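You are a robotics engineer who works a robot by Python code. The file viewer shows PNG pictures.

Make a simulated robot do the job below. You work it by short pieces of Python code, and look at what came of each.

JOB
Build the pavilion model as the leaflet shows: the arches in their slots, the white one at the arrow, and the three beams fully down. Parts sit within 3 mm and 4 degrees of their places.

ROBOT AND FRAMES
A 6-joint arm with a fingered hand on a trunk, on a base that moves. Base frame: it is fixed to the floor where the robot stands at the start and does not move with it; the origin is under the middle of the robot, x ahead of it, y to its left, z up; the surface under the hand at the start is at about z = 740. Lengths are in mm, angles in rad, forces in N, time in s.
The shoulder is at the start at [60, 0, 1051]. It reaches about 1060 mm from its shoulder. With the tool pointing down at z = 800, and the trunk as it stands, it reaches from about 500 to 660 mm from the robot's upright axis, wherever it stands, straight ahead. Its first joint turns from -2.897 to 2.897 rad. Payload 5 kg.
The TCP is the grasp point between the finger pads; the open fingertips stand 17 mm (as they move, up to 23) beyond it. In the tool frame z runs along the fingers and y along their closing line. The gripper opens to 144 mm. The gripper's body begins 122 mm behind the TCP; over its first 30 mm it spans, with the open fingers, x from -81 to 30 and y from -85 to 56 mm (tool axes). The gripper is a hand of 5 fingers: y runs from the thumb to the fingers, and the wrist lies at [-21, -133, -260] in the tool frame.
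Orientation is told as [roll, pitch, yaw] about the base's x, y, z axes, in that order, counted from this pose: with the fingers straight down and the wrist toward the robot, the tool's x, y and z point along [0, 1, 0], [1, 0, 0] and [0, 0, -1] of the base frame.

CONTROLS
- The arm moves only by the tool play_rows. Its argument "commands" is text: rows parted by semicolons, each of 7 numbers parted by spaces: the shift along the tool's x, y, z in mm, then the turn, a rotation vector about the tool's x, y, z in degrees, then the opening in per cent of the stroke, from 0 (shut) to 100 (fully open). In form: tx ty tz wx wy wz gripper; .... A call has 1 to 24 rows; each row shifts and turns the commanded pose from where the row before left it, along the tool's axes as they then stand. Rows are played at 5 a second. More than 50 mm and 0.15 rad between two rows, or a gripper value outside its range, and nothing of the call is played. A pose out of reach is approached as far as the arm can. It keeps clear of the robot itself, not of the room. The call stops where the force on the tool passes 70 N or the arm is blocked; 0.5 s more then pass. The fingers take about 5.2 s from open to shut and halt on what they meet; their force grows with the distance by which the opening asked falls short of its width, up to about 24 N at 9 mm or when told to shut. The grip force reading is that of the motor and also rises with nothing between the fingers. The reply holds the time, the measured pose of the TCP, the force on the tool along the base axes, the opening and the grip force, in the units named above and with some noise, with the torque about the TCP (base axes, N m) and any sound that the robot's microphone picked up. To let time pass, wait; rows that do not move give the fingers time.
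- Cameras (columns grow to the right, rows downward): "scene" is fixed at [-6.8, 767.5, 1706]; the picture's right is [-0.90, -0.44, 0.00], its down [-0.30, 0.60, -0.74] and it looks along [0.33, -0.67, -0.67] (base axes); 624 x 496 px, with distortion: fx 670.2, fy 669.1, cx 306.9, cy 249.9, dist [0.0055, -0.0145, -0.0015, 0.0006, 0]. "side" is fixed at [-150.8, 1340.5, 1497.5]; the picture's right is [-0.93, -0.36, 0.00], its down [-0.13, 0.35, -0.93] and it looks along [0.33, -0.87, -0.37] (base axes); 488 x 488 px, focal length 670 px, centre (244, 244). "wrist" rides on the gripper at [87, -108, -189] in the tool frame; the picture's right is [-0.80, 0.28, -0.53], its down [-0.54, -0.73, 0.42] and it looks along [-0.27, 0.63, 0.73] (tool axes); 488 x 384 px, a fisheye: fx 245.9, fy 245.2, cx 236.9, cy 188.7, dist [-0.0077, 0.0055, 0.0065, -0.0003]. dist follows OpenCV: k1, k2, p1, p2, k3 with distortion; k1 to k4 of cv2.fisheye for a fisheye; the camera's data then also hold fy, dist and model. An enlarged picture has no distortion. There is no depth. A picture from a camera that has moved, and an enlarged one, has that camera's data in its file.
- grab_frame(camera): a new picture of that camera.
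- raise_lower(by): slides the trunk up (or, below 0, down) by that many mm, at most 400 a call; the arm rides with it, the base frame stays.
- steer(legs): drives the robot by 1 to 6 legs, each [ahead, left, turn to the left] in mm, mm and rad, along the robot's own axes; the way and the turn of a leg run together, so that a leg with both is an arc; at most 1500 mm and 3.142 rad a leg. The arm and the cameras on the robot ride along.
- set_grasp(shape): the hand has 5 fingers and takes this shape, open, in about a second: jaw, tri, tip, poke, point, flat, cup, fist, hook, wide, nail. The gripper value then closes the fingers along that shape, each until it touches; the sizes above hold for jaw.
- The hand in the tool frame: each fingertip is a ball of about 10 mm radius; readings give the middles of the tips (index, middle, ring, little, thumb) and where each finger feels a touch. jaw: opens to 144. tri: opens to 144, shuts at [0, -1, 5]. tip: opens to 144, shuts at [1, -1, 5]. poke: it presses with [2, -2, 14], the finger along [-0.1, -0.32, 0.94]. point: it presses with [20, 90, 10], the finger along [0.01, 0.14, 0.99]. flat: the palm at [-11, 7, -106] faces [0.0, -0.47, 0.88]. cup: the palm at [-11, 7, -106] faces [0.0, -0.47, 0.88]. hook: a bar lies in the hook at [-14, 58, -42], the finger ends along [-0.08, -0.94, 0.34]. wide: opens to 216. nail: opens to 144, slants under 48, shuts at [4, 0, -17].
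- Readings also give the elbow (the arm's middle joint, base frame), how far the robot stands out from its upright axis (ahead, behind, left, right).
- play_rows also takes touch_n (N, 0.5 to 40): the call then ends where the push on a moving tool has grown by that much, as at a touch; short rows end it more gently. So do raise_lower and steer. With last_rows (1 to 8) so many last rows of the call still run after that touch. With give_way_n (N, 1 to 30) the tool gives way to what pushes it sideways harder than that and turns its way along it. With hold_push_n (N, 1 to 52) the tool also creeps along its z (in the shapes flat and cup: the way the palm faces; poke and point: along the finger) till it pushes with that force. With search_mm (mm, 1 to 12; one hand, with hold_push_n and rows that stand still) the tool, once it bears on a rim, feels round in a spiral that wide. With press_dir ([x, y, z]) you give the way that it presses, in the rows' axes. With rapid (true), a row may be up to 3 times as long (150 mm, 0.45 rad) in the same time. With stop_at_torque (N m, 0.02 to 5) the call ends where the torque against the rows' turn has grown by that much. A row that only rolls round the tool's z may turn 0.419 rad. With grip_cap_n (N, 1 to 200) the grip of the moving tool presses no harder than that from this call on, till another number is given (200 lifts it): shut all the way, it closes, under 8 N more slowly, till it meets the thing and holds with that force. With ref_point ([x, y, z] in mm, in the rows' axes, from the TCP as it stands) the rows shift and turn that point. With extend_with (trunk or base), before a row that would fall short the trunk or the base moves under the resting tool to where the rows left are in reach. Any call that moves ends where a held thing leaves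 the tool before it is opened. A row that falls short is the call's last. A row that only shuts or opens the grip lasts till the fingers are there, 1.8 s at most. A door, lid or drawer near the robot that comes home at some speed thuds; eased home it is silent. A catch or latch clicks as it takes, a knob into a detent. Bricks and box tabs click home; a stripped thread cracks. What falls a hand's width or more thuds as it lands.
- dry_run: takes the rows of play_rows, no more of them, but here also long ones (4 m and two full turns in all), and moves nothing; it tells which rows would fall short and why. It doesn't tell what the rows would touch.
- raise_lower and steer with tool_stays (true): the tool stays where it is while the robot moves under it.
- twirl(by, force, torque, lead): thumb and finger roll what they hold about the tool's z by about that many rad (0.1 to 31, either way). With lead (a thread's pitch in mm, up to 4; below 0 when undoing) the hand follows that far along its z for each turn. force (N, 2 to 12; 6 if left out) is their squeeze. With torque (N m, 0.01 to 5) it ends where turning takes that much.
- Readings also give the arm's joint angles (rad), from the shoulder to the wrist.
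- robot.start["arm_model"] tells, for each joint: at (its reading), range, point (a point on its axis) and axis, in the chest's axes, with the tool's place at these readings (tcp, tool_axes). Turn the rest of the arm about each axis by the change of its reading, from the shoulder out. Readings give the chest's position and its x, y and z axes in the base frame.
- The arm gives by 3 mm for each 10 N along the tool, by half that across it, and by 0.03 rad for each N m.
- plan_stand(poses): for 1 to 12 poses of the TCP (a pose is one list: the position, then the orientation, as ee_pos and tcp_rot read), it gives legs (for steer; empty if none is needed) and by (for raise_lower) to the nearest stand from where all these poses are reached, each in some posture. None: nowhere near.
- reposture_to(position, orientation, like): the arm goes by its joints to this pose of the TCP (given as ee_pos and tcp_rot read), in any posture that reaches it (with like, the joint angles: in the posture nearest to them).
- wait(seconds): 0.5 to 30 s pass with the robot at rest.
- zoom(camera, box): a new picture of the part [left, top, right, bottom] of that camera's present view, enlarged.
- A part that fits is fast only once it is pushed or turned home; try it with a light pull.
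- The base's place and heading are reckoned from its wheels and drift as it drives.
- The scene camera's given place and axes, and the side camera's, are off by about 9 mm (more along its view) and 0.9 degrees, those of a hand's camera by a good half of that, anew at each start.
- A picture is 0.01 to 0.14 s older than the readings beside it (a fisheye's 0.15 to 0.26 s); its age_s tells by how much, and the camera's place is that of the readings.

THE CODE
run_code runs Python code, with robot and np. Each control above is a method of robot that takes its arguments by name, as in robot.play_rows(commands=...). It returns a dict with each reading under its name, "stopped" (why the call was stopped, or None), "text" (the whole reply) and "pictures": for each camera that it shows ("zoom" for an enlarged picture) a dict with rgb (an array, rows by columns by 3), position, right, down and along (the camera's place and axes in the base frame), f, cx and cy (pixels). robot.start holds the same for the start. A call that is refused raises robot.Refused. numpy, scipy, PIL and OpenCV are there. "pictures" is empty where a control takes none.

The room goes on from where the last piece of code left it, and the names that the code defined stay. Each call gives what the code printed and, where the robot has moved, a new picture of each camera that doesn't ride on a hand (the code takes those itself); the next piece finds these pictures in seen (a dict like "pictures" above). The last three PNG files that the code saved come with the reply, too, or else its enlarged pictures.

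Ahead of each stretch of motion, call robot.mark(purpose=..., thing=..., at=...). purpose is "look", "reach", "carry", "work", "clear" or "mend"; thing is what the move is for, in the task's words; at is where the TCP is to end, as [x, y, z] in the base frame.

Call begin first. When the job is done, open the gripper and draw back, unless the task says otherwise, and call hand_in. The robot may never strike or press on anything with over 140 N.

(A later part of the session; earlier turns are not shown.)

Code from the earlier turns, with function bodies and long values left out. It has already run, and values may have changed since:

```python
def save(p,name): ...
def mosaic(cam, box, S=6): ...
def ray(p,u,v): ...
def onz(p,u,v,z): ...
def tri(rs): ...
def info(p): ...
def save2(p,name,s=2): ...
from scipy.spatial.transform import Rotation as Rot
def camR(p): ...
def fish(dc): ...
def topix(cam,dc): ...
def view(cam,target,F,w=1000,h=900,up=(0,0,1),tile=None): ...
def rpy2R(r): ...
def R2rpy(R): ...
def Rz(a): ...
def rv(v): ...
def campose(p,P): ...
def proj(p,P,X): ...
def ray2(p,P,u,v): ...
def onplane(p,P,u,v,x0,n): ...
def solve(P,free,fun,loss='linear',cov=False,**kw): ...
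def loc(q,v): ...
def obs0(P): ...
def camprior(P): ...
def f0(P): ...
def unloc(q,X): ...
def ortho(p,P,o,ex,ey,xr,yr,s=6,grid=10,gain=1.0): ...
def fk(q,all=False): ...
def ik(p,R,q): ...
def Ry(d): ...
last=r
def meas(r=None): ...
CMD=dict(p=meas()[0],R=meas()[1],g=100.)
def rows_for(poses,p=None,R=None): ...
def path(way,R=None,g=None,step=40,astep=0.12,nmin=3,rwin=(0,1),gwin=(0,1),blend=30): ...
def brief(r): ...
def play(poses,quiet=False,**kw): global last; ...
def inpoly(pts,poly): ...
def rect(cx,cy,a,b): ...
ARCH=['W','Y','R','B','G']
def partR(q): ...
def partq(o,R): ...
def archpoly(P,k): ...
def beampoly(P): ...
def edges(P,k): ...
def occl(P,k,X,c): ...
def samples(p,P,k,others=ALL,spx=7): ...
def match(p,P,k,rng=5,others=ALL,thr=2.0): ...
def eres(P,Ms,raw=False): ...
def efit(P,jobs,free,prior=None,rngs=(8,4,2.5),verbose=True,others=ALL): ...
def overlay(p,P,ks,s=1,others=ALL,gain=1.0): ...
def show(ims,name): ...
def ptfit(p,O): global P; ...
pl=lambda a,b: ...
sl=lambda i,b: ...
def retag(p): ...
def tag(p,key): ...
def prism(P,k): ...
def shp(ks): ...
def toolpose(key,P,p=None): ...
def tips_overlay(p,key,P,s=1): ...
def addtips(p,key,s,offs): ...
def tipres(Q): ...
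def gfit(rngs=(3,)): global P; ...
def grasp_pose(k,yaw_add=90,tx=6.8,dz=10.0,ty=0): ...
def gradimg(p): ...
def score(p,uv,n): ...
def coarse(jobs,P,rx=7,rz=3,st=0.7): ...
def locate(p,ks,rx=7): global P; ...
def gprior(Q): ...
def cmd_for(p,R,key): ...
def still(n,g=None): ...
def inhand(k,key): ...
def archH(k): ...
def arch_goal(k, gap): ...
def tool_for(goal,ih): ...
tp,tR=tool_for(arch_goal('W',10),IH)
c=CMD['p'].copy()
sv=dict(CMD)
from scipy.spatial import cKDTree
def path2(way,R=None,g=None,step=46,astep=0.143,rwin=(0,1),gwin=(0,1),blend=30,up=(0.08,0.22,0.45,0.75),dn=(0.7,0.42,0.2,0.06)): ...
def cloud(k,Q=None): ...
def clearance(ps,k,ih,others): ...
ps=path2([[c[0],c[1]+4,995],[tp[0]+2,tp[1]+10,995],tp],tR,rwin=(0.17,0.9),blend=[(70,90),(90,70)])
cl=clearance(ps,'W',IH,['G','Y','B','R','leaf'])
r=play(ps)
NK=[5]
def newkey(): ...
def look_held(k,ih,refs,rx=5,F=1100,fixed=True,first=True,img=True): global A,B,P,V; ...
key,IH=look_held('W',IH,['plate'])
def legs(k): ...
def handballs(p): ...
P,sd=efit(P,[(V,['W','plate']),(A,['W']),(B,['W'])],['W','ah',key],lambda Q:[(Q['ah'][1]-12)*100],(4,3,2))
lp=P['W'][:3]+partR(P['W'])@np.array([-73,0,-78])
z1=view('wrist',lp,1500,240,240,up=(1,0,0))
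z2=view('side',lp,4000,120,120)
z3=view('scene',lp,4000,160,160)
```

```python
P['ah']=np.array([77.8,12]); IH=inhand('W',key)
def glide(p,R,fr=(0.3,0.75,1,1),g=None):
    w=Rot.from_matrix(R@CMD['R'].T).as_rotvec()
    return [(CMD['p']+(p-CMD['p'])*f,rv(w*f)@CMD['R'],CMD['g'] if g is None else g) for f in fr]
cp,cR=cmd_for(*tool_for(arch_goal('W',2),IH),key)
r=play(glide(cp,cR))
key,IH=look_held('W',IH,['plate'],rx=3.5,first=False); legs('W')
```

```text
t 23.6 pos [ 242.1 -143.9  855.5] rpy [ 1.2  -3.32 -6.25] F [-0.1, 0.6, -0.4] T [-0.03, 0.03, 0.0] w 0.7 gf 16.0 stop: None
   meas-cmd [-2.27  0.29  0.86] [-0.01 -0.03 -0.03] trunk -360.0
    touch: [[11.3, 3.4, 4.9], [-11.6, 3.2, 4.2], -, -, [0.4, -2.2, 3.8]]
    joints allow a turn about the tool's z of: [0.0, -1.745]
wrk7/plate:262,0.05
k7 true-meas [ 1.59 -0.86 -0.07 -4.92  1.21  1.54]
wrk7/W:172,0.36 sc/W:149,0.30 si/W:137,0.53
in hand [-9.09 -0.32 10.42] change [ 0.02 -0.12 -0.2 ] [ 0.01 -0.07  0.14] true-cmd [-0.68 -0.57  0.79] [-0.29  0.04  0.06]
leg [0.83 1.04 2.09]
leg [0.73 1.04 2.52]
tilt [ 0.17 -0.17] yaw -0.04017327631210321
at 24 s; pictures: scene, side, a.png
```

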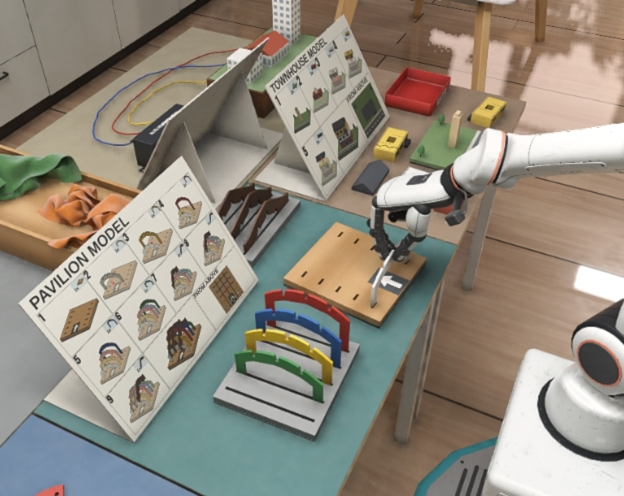

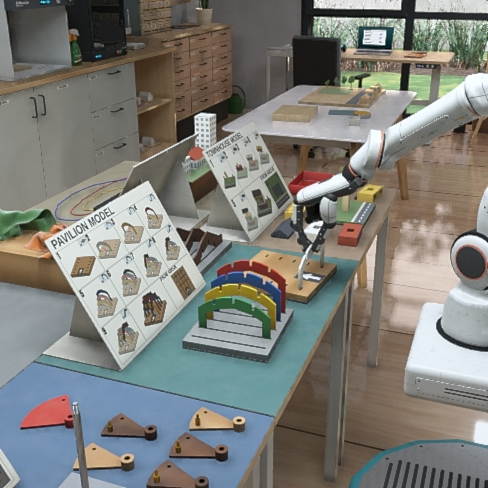

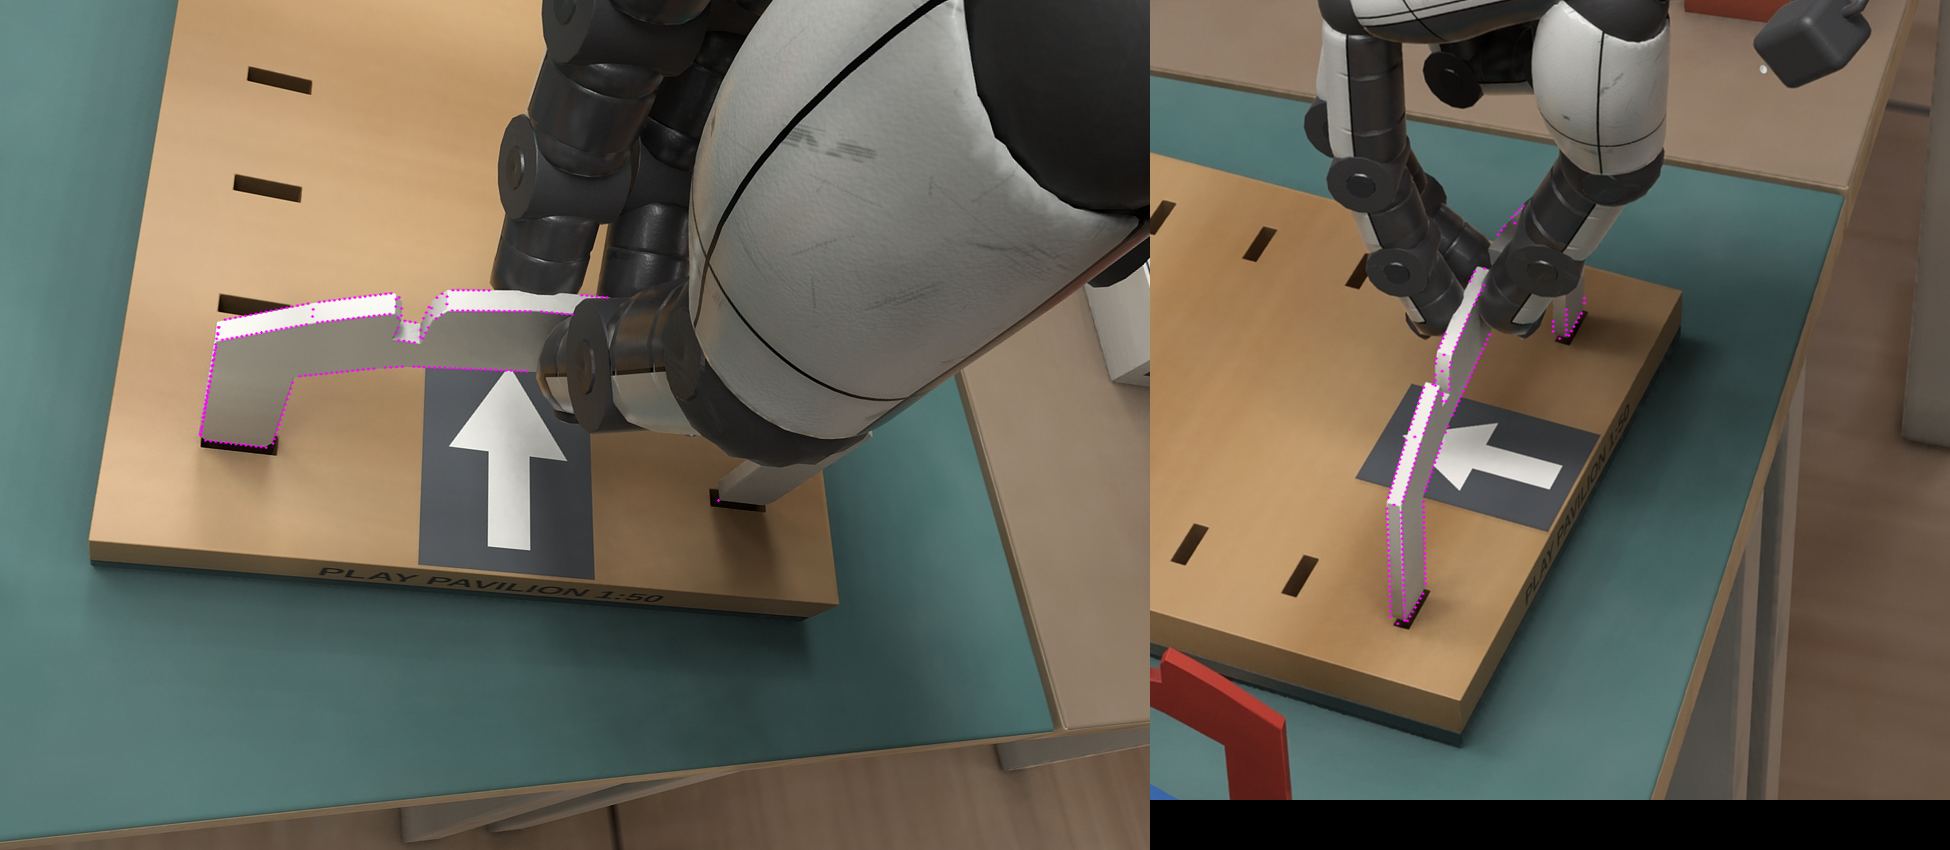

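```python
def insert_rows(k,key,gaps):
    out=[]
    for gp_ in gaps:
        cp,cR=cmd_for(*tool_for(arch_goal(k,gp_),IH),key); out.append((cp,cR,0))
    return out
ps=insert_rows('W',key,[1,-1,-3.5,-7,-10.5,-13.5,-15.5,-17,-18])
robot.mark(purpose='carry',thing='white arch',at=list(map(float,ps[-1][0])))
r=play(ps,touch_n=5)
key,IH=look_held('W',IH,['plate'],rx=3.5,first=True); legs('W')
```

```text
t 25.7 pos [ 241.9 -145.1  835.3] rpy [ 1.15 -3.32 -6.25] F [-1.2, -1.6, 2.5] T [-0.02, 0.0, -0.01] w 0.8 gf 15.8 stop: None
   meas-cmd [-1.81  0.33  0.94] [-0.26 -0.18 -0.07] trunk -360.0
    touch: [[10.8, 2.3, 5.5], [-11.8, 3.5, 4.8], -, -, [0.1, -1.8, 4.2]]
    joints allow a turn about the tool's z of: [0.0, -1.745]
wrk8/plate:258,0.07
k8 true-meas [ 2.29 -0.42  1.95  2.08  1.37  1.72]
wrk8/W:165,0.32 sc/W:116,0.69 si/W:101,0.79
in hand [-8.46 -1.82  7.16] change [ 0.63 -1.51 -3.27] [-0.44 -1.12 -0.23] true-cmd [ 0.48 -0.08  2.89] [-0.14 -0.1   0.03]
leg [  0.06  -0.11 -13.93]
leg [  0.36  -0.09 -11.5 ]
tilt [ 0.57 -0.96] yaw 0.12181407344395723
at 26 s; pictures: scene, side, a.png
```

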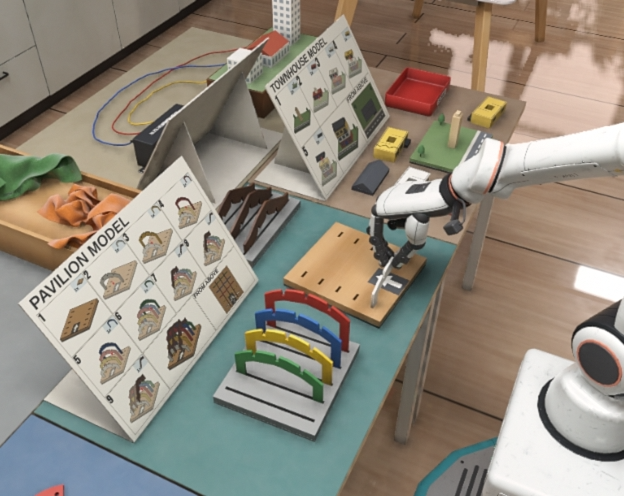

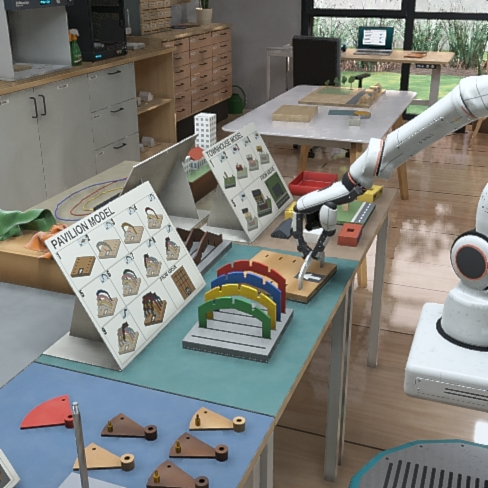

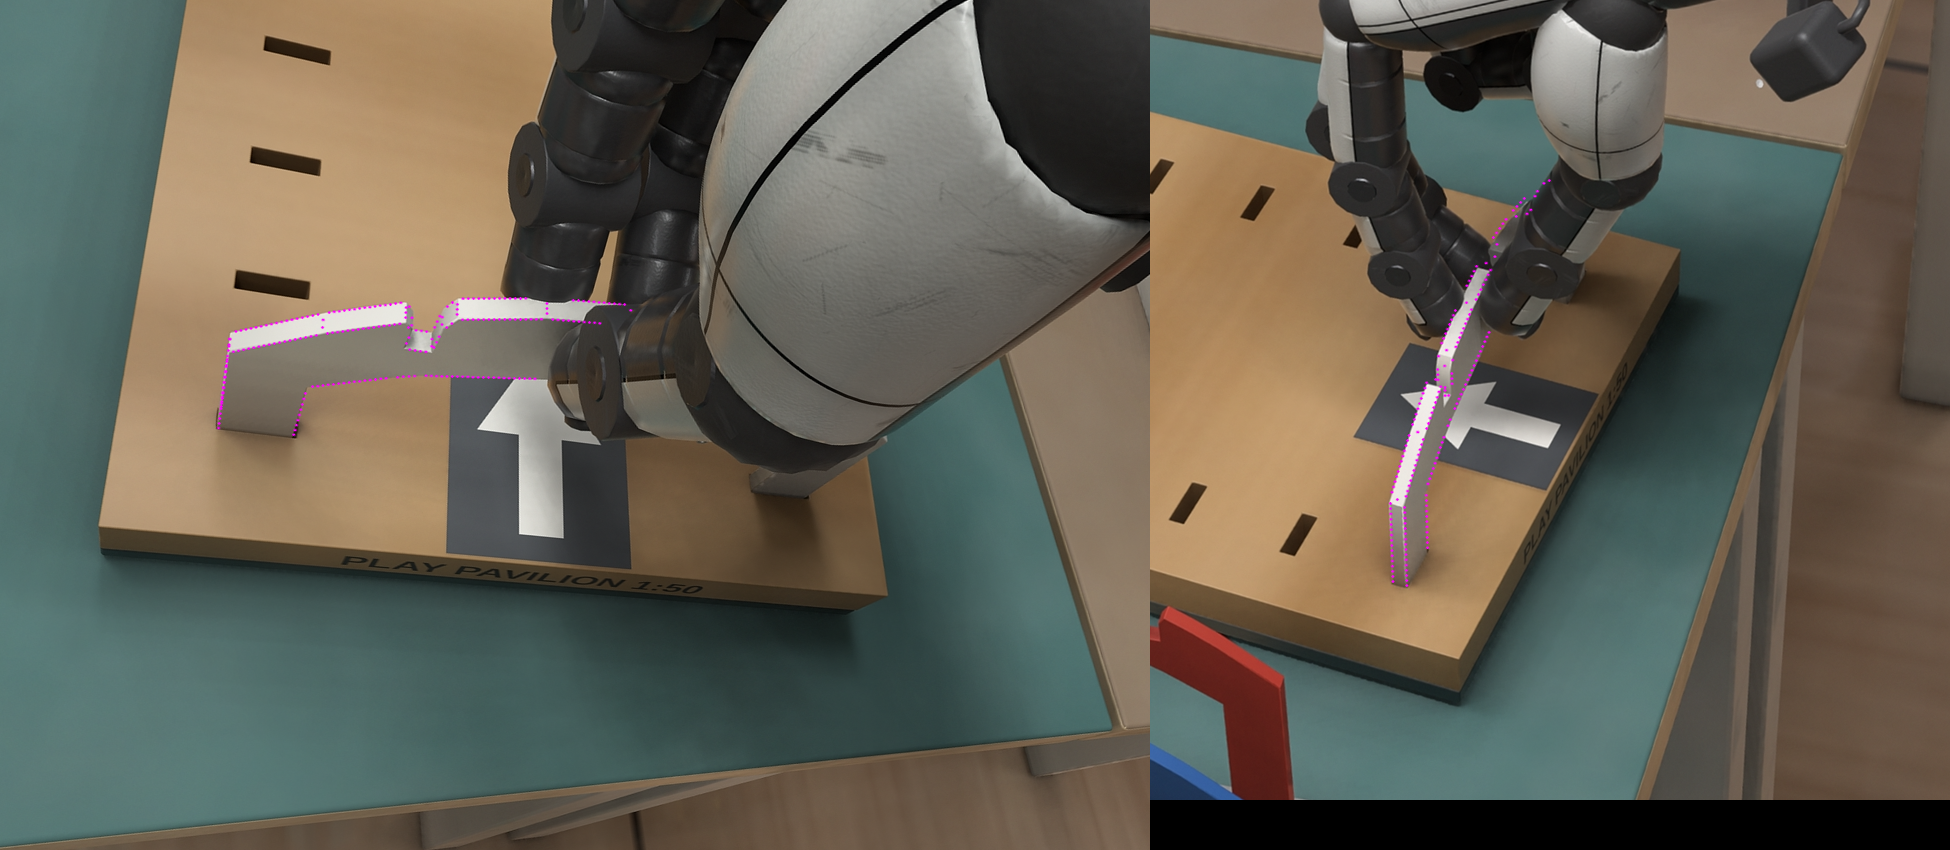

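```python
def quality(Q,J):
    tot=0
    for p,ks in J:
        for k in ks:
            m=match(p,Q,k,2.5)
            if m: e=eres(Q,[m],True)[0]; tot+=(np.exp(-.5*(e/0.5)**2)*m['w']).sum()
    return tot
def multifit(k,J,starts,rngs=(5,3,2)):
    global P
    res=[]
    for q in starts:
        Q=dict(P); Q[k]=np.array(q,float)
        try: Q,_=efit(Q,J,[k],lambda Z_:(Z_[k]-q)/20,rngs,verbose=False)
        except Exception as e: continue
        res.append((quality(Q,J),Q[k]))
    res.sort(key=lambda a:-a[0]); P[k]=res[0][1]; print('quality',[round(a[0]) for a in res])
    P,sd=efit(P,J,[k],None,(2,)); return sd
def around(q,d=1.5): return [q]+[q+np.r_[s*d*np.eye(3)[i],0,0,0] for i in range(3) for s in (1,-1)]
Q,_=efit(P,[(A,['plate']),(B,['plate'])],['plate'],lambda Q:[(Q['plate'][2]-P['plate'][2])*100],(4,2)); print(Q['plate']-P['plate'])
multifit('W',[(p,['W']) for p in (V,A,B)],around(partq(*arch_goal('W',-16)))+[P['W']]); legs('W'); IH=inhand('W',key); print(IH[0])
show([overlay(A,P,['W'],1.5),overlay(B,P,['W'],2)],'a.png')
```

```text
sc/plate:197,0.08 si/plate:142,0.10
[-0.11  0.06  0.    0.01]
quality [201, 200, 200, 200, 199, 183, 179, 155]
wrk8/W:48,0.50 sc/W:118,0.13 si/W:109,0.19
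leg [  0.03   0.1  -16.89]
leg [  0.16   0.1  -15.96]
tilt [-0.05 -0.36] yaw 0.05168848895532108
[-9.14 -1.3  10.88]
at 26 s; pictures: none, as the robot has not moved
```

```python
print(V['sd'])
V=tag(view('wrist',P['W'][:3]-[0,0,40],1100,1150,850,up=meas()[1][:,1]),key); print(V['sd'])
locate(V,['plate'],3.5)
multifit('W',[(p,['W']) for p in (V,A,B)],[P['W']]); legs('W'); IH=inhand('W',key); print(IH[0])
show([overlay(V,P,['W','plate']),overlay(A,P,['W'])],'a.png')
```

```text
[0. 0. 0.]
[0. 0. 0.]
wrk8/plate:277,0.08
k8 true-meas [ 2.31  0.11  1.47 -4.01 -1.7  -0.48]
quality [234]
wrk8/W:162,0.18 sc/W:119,0.53 si/W:110,0.65
leg [ -0.09   0.42 -14.38]
leg [  0.17   0.43 -12.22]
tilt [ 0.46 -0.85] yaw 0.10646867766395474
[-8.57 -1.82  7.29]
at 26 s; pictures: a.png
```

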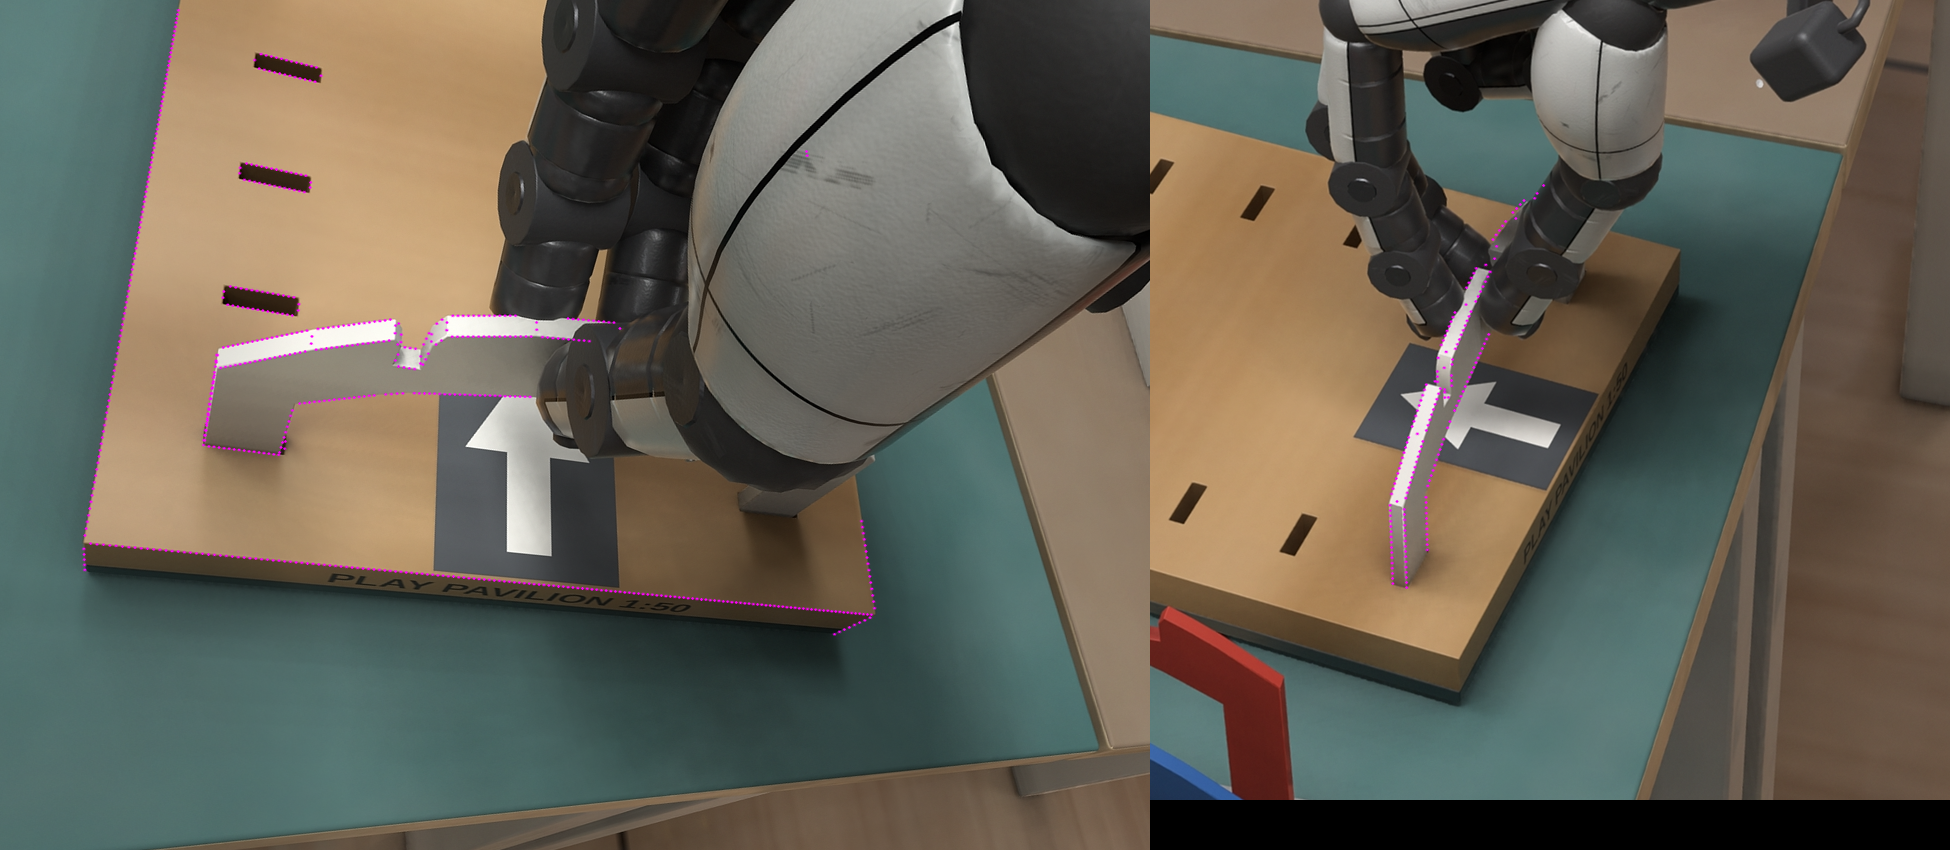

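```python
Vo,Ao,Bo=V,A,B
V=tag(view('wrist',P['W'][:3]-[0,0,40],1100,1150,850,up=meas()[1][:,1]),key); locate(V,['plate'],3.5)
A=tag(view('scene',P['W'][:3]-[0,0,40],4000,800,800),key); B=tag(view('side',P['W'][:3]-[0,0,40],4000,600,500),key)
for J in ([Ao,Bo],[A,B],[V]):
    multifit('W',[(p,['W']) for p in J],[partq(*arch_goal('W',-16))]); legs('W'); print(inhand('W',key)[0])
g=robot.grab_frame(camera='wrist'); print(g['text'],g['pictures']['wrist']['age_s'],robot.grab_frame(camera='side')['pictures']['side']['age_s'])
print(Vo['pos_raw'],V['pos_raw'])
```

```text
wrk8/plate:278,0.09
k8 true-meas [ 2.3   0.13  1.48 -4.09 -1.68 -0.63]
quality [180]
sc/W:119,0.14 si/W:109,0.14
leg [ -0.06   0.25 -16.79]
leg [  0.07   0.26 -15.46]
tilt [-0.03 -0.52] yaw 0.05103598879587423
[-9.25 -1.34 10.14]
quality [178]
sc/W:121,0.16 si/W:110,0.14
leg [ -0.25   1.03 -16.17]
leg [ -0.22   1.03 -15.29]
tilt [-0.08 -0.35] yaw 0.011621119921514378
[-8.7  -1.5   9.75]
quality [117]
wrk8/W:148,0.11
leg [  0.74  -0.04 -16.51]
leg [  0.42  -0.02 -14.45]
tilt [-0.03 -0.81] yaw -0.124346164157771
[-9.13 -0.72  9.54]
taken 0.238 0.098
[ 132.9  -50.3 1018.8] [ 132.9  -50.3 1018.8]
at 26 s; pictures: 354_zoom.png, 355_zoom.png, 356_zoom.png
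```

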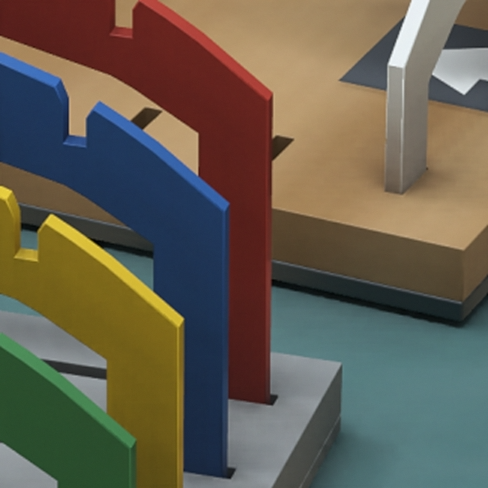

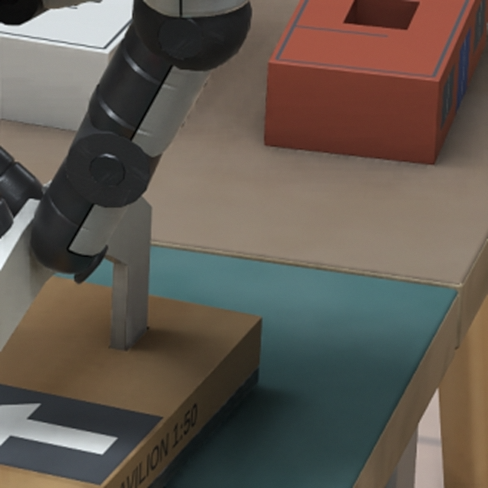

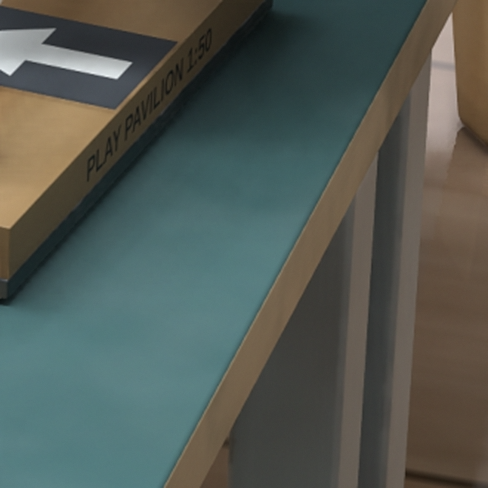

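```python
robot.mark(purpose='work',thing='white arch',at=list(map(float,CMD['p']-[0,0,3])))
r=play(glide(CMD['p']-[0,0,3],CMD['R'],(0.5,1,1,1)))
A=tag(view('scene',P['W'][:3]-[0,0,40],4000,800,800),key); B=tag(view('side',P['W'][:3]-[0,0,40],4000,600,500),key)
multifit('W',[(p,['W']) for p in (A,B)],[partq(*arch_goal('W',d)) for d in (-16,-18)]); legs('W')
show([overlay(A,P,['W']),overlay(B,P,['W'])],'a.png')
```

```text
t 26.6 pos [ 241.3 -145.7  835.3] rpy [ 1.2  -3.38 -6.3 ] F [-0.2, -1.9, 6.8] T [-0.03, -0.02, -0.04] w 0.0 gf 16.2 stop: None
   meas-cmd [-2.41 -0.27  3.94] [-0.21 -0.24 -0.12] trunk -360.0
    mean force: [-0.3, -1.81, 5.54]
    touch: [[12.8, 3.5, 4.8], [-12.7, 2.7, 4.9], -, -, [0.0, -2.0, 4.8]]
    joints allow a turn about the tool's z of: [0.0, -1.745]
quality [178, 178]
sc/W:119,0.12 si/W:110,0.13
leg [ -0.12   0.91 -16.42]
leg [  0.05   0.91 -16.96]
tilt [0.25 0.21] yaw 0.06509126732230186
at 27 s; pictures: scene, side, a.png
```

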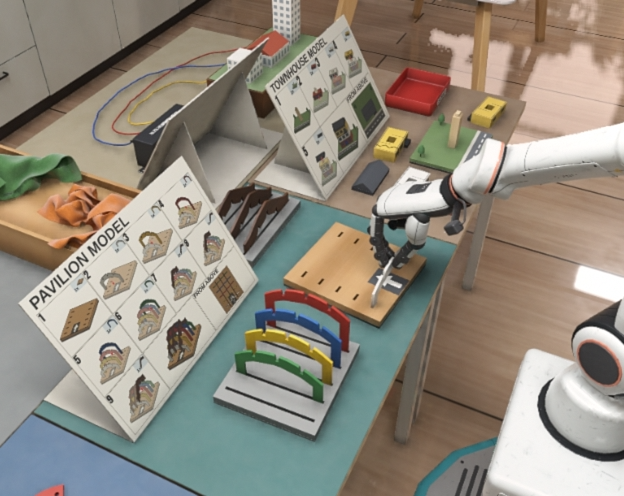

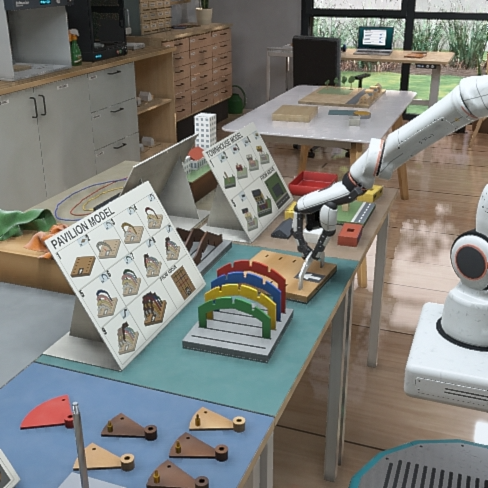

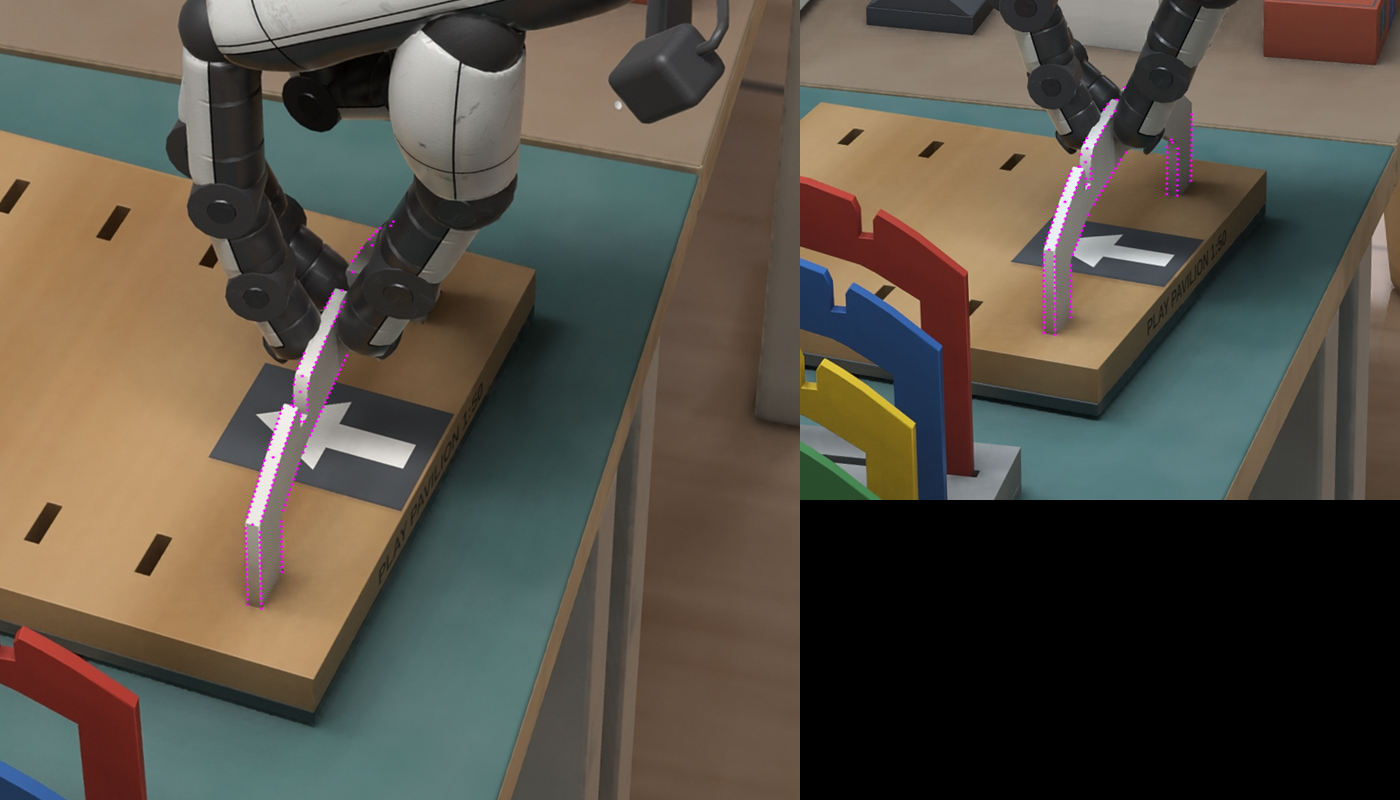

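```python
def handmodel(g,shape='tri'):
    w=max(g*1.44,1)/2+10.3; S=[]
    def seg(a,b,r0,r1):
        for t in np.linspace(0,1,6): S.append(np.r_[np.array(a,float)*(1-t)+np.array(b,float)*t,r0*(1-t)+r1*t])
    for x in ((12,-12) if shape=='tri' else (1,)):
        seg([x,w,5.5],[x,w+15,-13],10,10); S.append([x,w+15,-13,12.5]); seg([x,w+15,-13],[x,w+28,-45],11,12); seg([x,w+28,-45],[x,42,-110],14,13)
    seg([0,-w,4.5],[0,-w-12,-21],11,11); S.append([0,-w-12,-21,13]); seg([0,-w-12,-21],[0,-44,-66],12,13); seg([0,-44,-66],[0,-35,-125],17,22)
    for x in (-36,-56): seg([x,-10,-78],[x,30,-58],12,14)
    for x in (0,-30,-55): seg([x,35,-115],[x*.6-5,-70,-175],22,32)
    seg([-21,-70,-175],[-21,-133,-260],42,60); seg([87,-108,-189],[60,-110,-210],26,26)
    return np.array(S)
def hclear(ps,others,shape='tri'):
    T=cKDTree(np.vstack([cloud(o) for o in others])); out=[]; pp,pR=CMD['p'],CMD['R']
    for p,R,g in ps:
        Hm=handmodel(g,shape); w=Rot.from_matrix(R@pR.T).as_rotvec()
        out.append(min((T.query(Hm[:,:3]@(rv(w*t)@pR).T+pp+(p-pp)*t)[0]-Hm[:,3]).min() for t in (.2,.4,.6,.8,1))); pp,pR=p,R
    return np.round(out,1)
def after(ps,fn):
    sv=dict(CMD); CMD.update(p=ps[-1][0],R=ps[-1][1],g=ps[-1][2])
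    try: return ps+fn()
    finally: CMD.update(sv)
OFF_R=np.array([-1.0,1.5,0.7])   # true - commanded at the arch rack
OFF_P=np.array([-0.7,-0.8,0.7])  # at the plate
gp,gR=grasp_pose('Y',ty=1.5,dz=9.5); gp=gp-OFF_R
c=CMD['p']+[0,0,3]
ps=[(c,CMD['R'],9.5)]*2
robot.mark(purpose='clear',thing='white arch',at=list(map(float,c)))
r=play(ps)
ps=path2([[c[0],c[1],935],[gp[0],gp[1],935],gp+[0,0,30]],gR,rwin=(0.12,0.9),blend=[(60,90),(60,35)]); ps+=ps[-1:]
cl=hclear(ps,['G','Y','B','R','leaf']); print(len(ps),cl,hclear(ps,['W']))
assert cl.min()>5 and r['gripper_width']>11
robot.mark(purpose='reach',thing='yellow arch',at=list(map(float,gp)))
r=play(ps)
def look_rack(k,refs):
    global V,P
    key=newkey(); o,R=meas()
    V=tag(view('wrist',P[k][:3]-[0,0,40]-R[:,1]*15,900,1150,850,up=R[:,1]),key); locate(V,refs,5)
    old=P[k].copy(); P,_=efit(P,[(V,[k])],[k],lambda Q:(Q[k]-old)/[.5,.5,.05,.05,1,.05],(5,3,2)); o,R=toolpose(key,P)
    print('part moved',P[k]-old,'true-cmd',o-CMD['p'],np.degrees(Rot.from_matrix(R@CMD['R'].T).as_rotvec())); return key
key=look_rack('Y',['rack','G','Y','B','R'])
A=tag(view('scene',P['W'][:3]-[0,0,40],4000,800,800),key); B=tag(view('side',P['W'][:3]-[0,0,40],4000,600,500),key)
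multifit('W',[(p,['W']) for p in (A,B)],[partq(*arch_goal('W',d)) for d in (-16,-18)]); legs('W')
show([overlay(V,P,['Y']),overlay(A,P,['W'])],'a.png')
```

```text
t 27.5 pos [ 241.3 -143.8  834.9] rpy [ 1.2  -3.32 -6.25] F [-0.3, -0.5, -1.0] T [-0.01, 0.0, 0.02] w 5.0 gf 0.1 stop: None
   meas-cmd [-2.41  1.63  0.54] [-0.2  -0.18 -0.07] trunk -360.0
    joints allow a turn about the tool's z of: [0.0, -1.745]
21 [168.9 169.1 169.6 169.5 160.7 144.4 124.6 103.6  83.1  64.8  50.3  41.4  37.3  37.5  38.6  41.3  30.8  17.9  12.5  11.3  11.3] [  3.9   2.7   4.5  19.7  41.9  61.6  75.9  87.1  96.2 105.6 117.  129.5 143.9 158.9 175.4 192.3 205.9 206.3 202.2 200.9 200.9]
Traceback (most recent call last):
  File "code31", line 31, in <module>
    assert cl.min()>5 and r['gripper_width']>11
           ^^^^^^^^^^^^^^^^^^^^^^^^^^^^^^^^^^^^
AssertionError
at 27 s; pictures: scene, side
```

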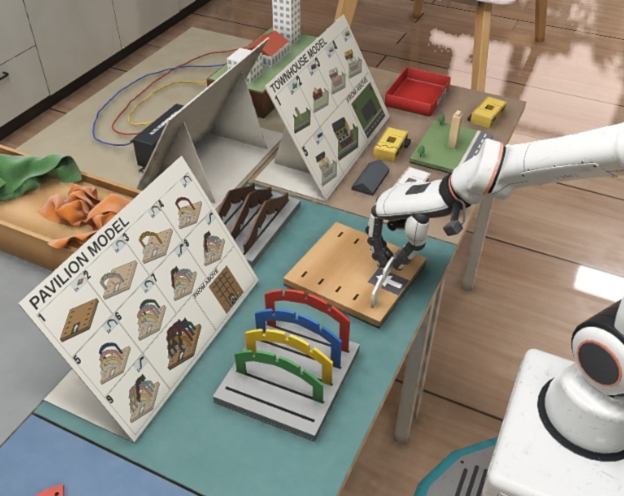

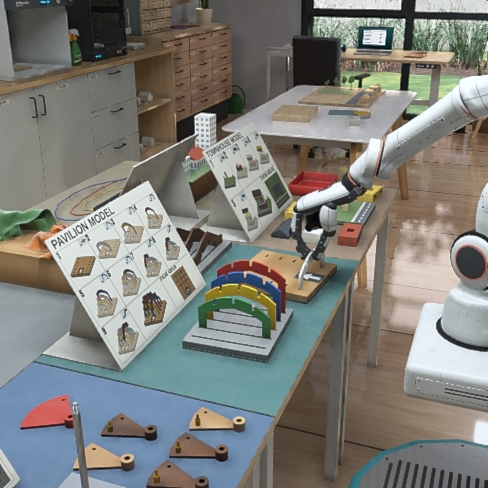

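```python
print(last['fingertips'])
r=play(still(2)); print(r['fingertips'])
def look_rack(k,refs):
    global V,P
    key=newkey(); o,R=meas()
    V=tag(view('wrist',P[k][:3]-[0,0,40]-R[:,1]*15,900,1150,850,up=R[:,1]),key); locate(V,refs,5)
    old=P[k].copy(); P,_=efit(P,[(V,[k])],[k],lambda Q:(Q[k]-old)/[.5,.5,.05,.05,1,.05],(5,3,2)); o,R=toolpose(key,P)
    print('part moved',P[k]-old,'true-cmd',o-CMD['p'],np.degrees(Rot.from_matrix(R@CMD['R'].T).as_rotvec())); return key
if r['gripper_width']>11:
    robot.mark(purpose='reach',thing='yellow arch',at=list(map(float,gp)))
    r=play(ps)
    key=look_rack('Y',['rack','G','Y','B','R'])
    A=tag(view('scene',P['W'][:3]-[0,0,40],4000,800,800),key); B=tag(view('side',P['W'][:3]-[0,0,40],4000,600,500),key)
    multifit('W',[(p,['W']) for p in (A,B)],[partq(*arch_goal('W',d)) for d in (-16,-18)]); legs('W')
    show([overlay(V,P,['Y']),overlay(A,P,['W'])],'a.png')
```

```text
[[13.6, 13.7, 5.7], [-13.3, 15.5, 6.0], [-35.3, -7.0, -93.8], [-52.8, -7.5, -99.8], [-1.2, -13.8, 5.1]]
t 28.6 pos [ 241.5 -144.1  835.2] rpy [ 1.2  -3.32 -6.25] F [0.2, 0.7, -0.8] T [-0.01, -0.02, 0.02] w 11.6 gf 0.0 stop: None
   meas-cmd [-2.21  1.33  0.84] [-0.2  -0.18 -0.07] trunk -360.0
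    mean force: [-0.13, 0.09, -0.07]
    joints allow a turn about the tool's z of: [0.0, -1.745]
[[13.0, 16.5, 5.8], [-13.2, 17.0, 5.7], [-35.2, -11.0, -78.0], [-51.8, -11.7, -87.9], [0.0, -18.3, 5.0]]
t 33.5 pos [321.3 130.2 885.9] rpy [ 0.23  0.17 92.3 ] F [-0.9, 0.6, 0.6] T [-0.03, -0.03, -0.02] w 11.8 gf 0.0 stop: None
   meas-cmd [-1.36  0.51  0.23] [-0.18  0.22  0.07] trunk -360.0
    joints allow a turn about the tool's z of: [1.047, -0.698]
wrk9/rack:536,0.15 wrk9/G:119,0.18 wrk9/Y:140,0.17 wrk9/B:252,0.14 wrk9/R:272,0.21
k9 true-meas [ 1.82  1.43 -0.83  0.86 -1.1  -0.02]
wrk9/Y:141,0.14
part moved [ 0.11  0.02 -0.    0.02  0.06 -0.  ] true-cmd [ 0.47  1.94 -0.6 ] [-0.13  0.16  0.07]
quality [258, 258]
sc/W:185,0.11 si/W:139,0.17
leg [  0.2    0.58 -16.59]
leg [  0.23   0.58 -16.76]
tilt [1.79 0.06] yaw 0.013371887220458234
at 33 s; pictures: scene, side, a.png
```

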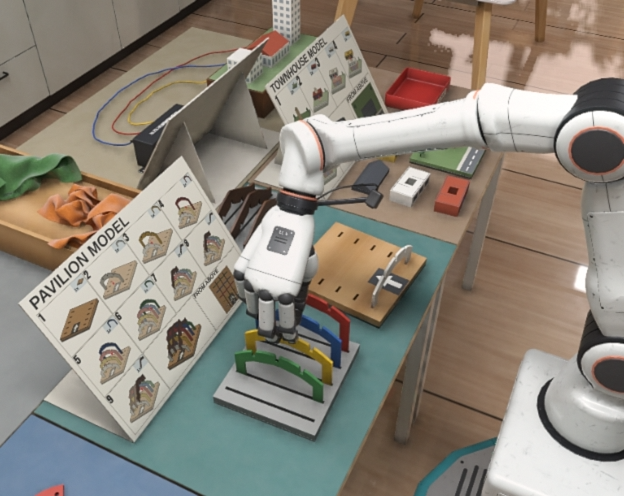

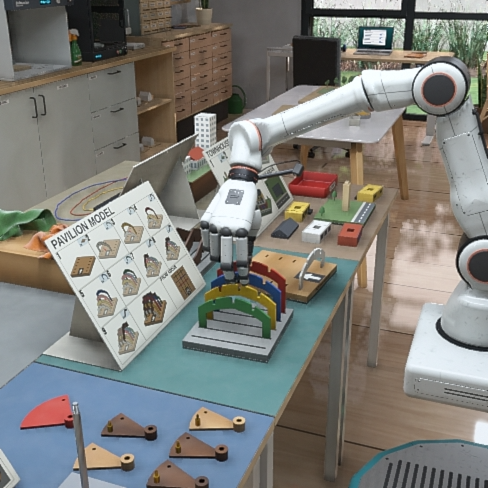

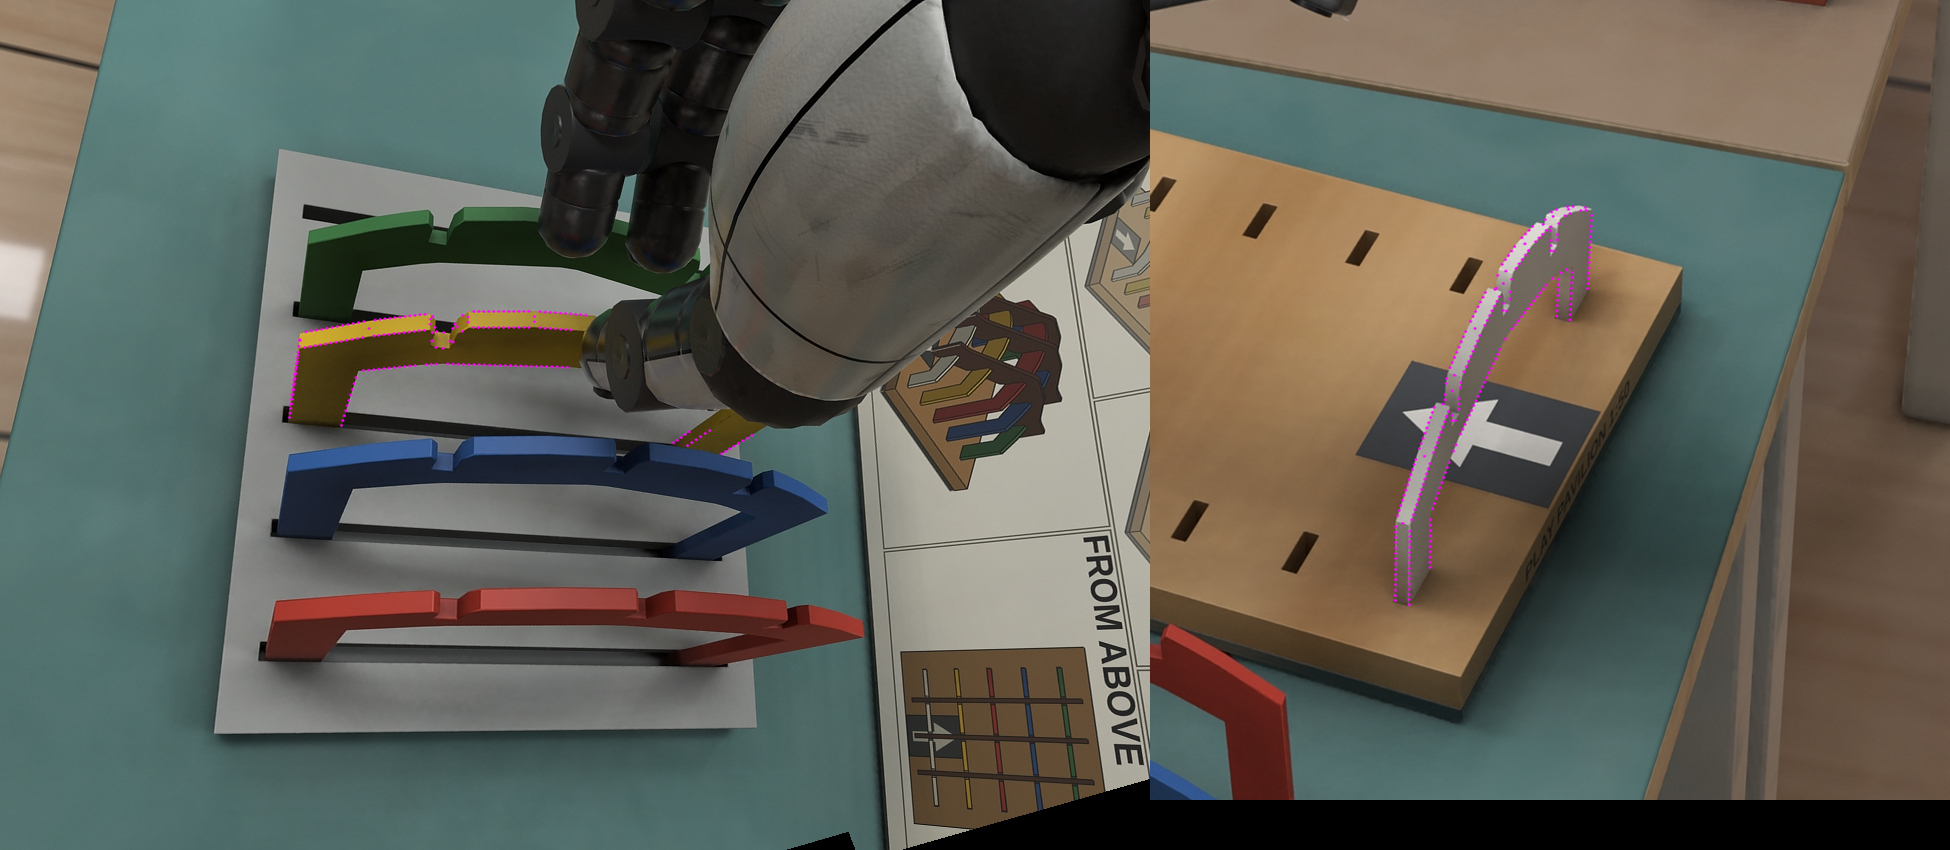

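```python
def pick(k,key,ty=1.2,dz=9.5,tx=6.8):
    gp,gR=cmd_for(*grasp_pose(k,ty=ty,dz=dz,tx=tx),key); gp2,_=cmd_for(*grasp_pose(k,ty=-0.3,dz=dz,tx=tx),key)
    ps=[(gp+[0,0,z],gR,CMD['g']) for z in (25,16,7,2,0)]+[(gp2,gR,0)]*4
    r=play(ps,grip_cap_n=16); return r
def grasped(k,refs):
    global V,P,A,B
    key=newkey(); o,R=meas()
    V=tag(view('wrist',P[k][:3]-[0,0,40]-R[:,1]*15,900,1150,850,up=R[:,1]),key); locate(V,refs,4)
    old=P[k].copy(); P,_=efit(P,[(V,[k])],[k],lambda Q:(Q[k]-old)/[1,1,.5,.2,2,.3],(7,4,2)); ih=inhand(k,key)
    print('part moved',P[k]-old,'in hand',ih[0]); return key,ih
r=pick('Y',key)
key,IH=grasped('Y',['rack','R','G'])
def carry_arch(k,ih,others,zc,gap=7):
    tp,tR=tool_for(arch_goal(k,gap),ih); tp=tp-OFF_P; c=CMD['p'].copy(); u=partR(P[k])[:,2]
    ps=path2([c+u*(zc-c[2]),[tp[0],tp[1]+5,zc],tp],tR,rwin=(0.2,0.85),blend=[(60,70),(80,60)]); ps+=ps[-1:]
    cl=clearance(ps,k,ih,others); print(len(ps),cl,hclear(ps,others).min()); return ps,cl
ps,cl=carry_arch('Y',IH,['G','B','R','W','leaf'],1015)
show([overlay(V,P,['Y'])],'a.png')
```

```text
t 35.7 pos [320.  128.9 858. ] rpy [-0.29  0.   92.36] F [0.0, -0.4, -0.3] T [0.02, -0.01, -0.03] w 0.4 gf 16.0 stop: None
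   meas-cmd [-1.37  1.43  1.03] [-0.12 -0.13  0.17] trunk -360.0
    mean force: [-0.28, 0.22, -0.08]
    touch: [[12.9, 2.9, 5.5], [-13.0, 2.7, 5.4], -, -, [1.0, -2.9, 3.9]]
    joints allow a turn about the tool's z of: [1.047, -0.698]
wrk10/rack:509,0.15 wrk10/R:319,0.17 wrk10/G:108,0.16
k10 true-meas [ 0.47  0.42 -0.91  1.38  1.82 -1.5 ]
wrk10/Y:136,0.15
part moved [ 0.17 -0.02  0.32  0.03 -0.24  0.56] in hand [-8.31 -0.65  9.93]
23 [33 33 33 33 32 26 27 27 29 38 37 38 44 55 70 74 55 39 37 36 36 36 36] 1.3
at 36 s; pictures: scene, side, a.png
```

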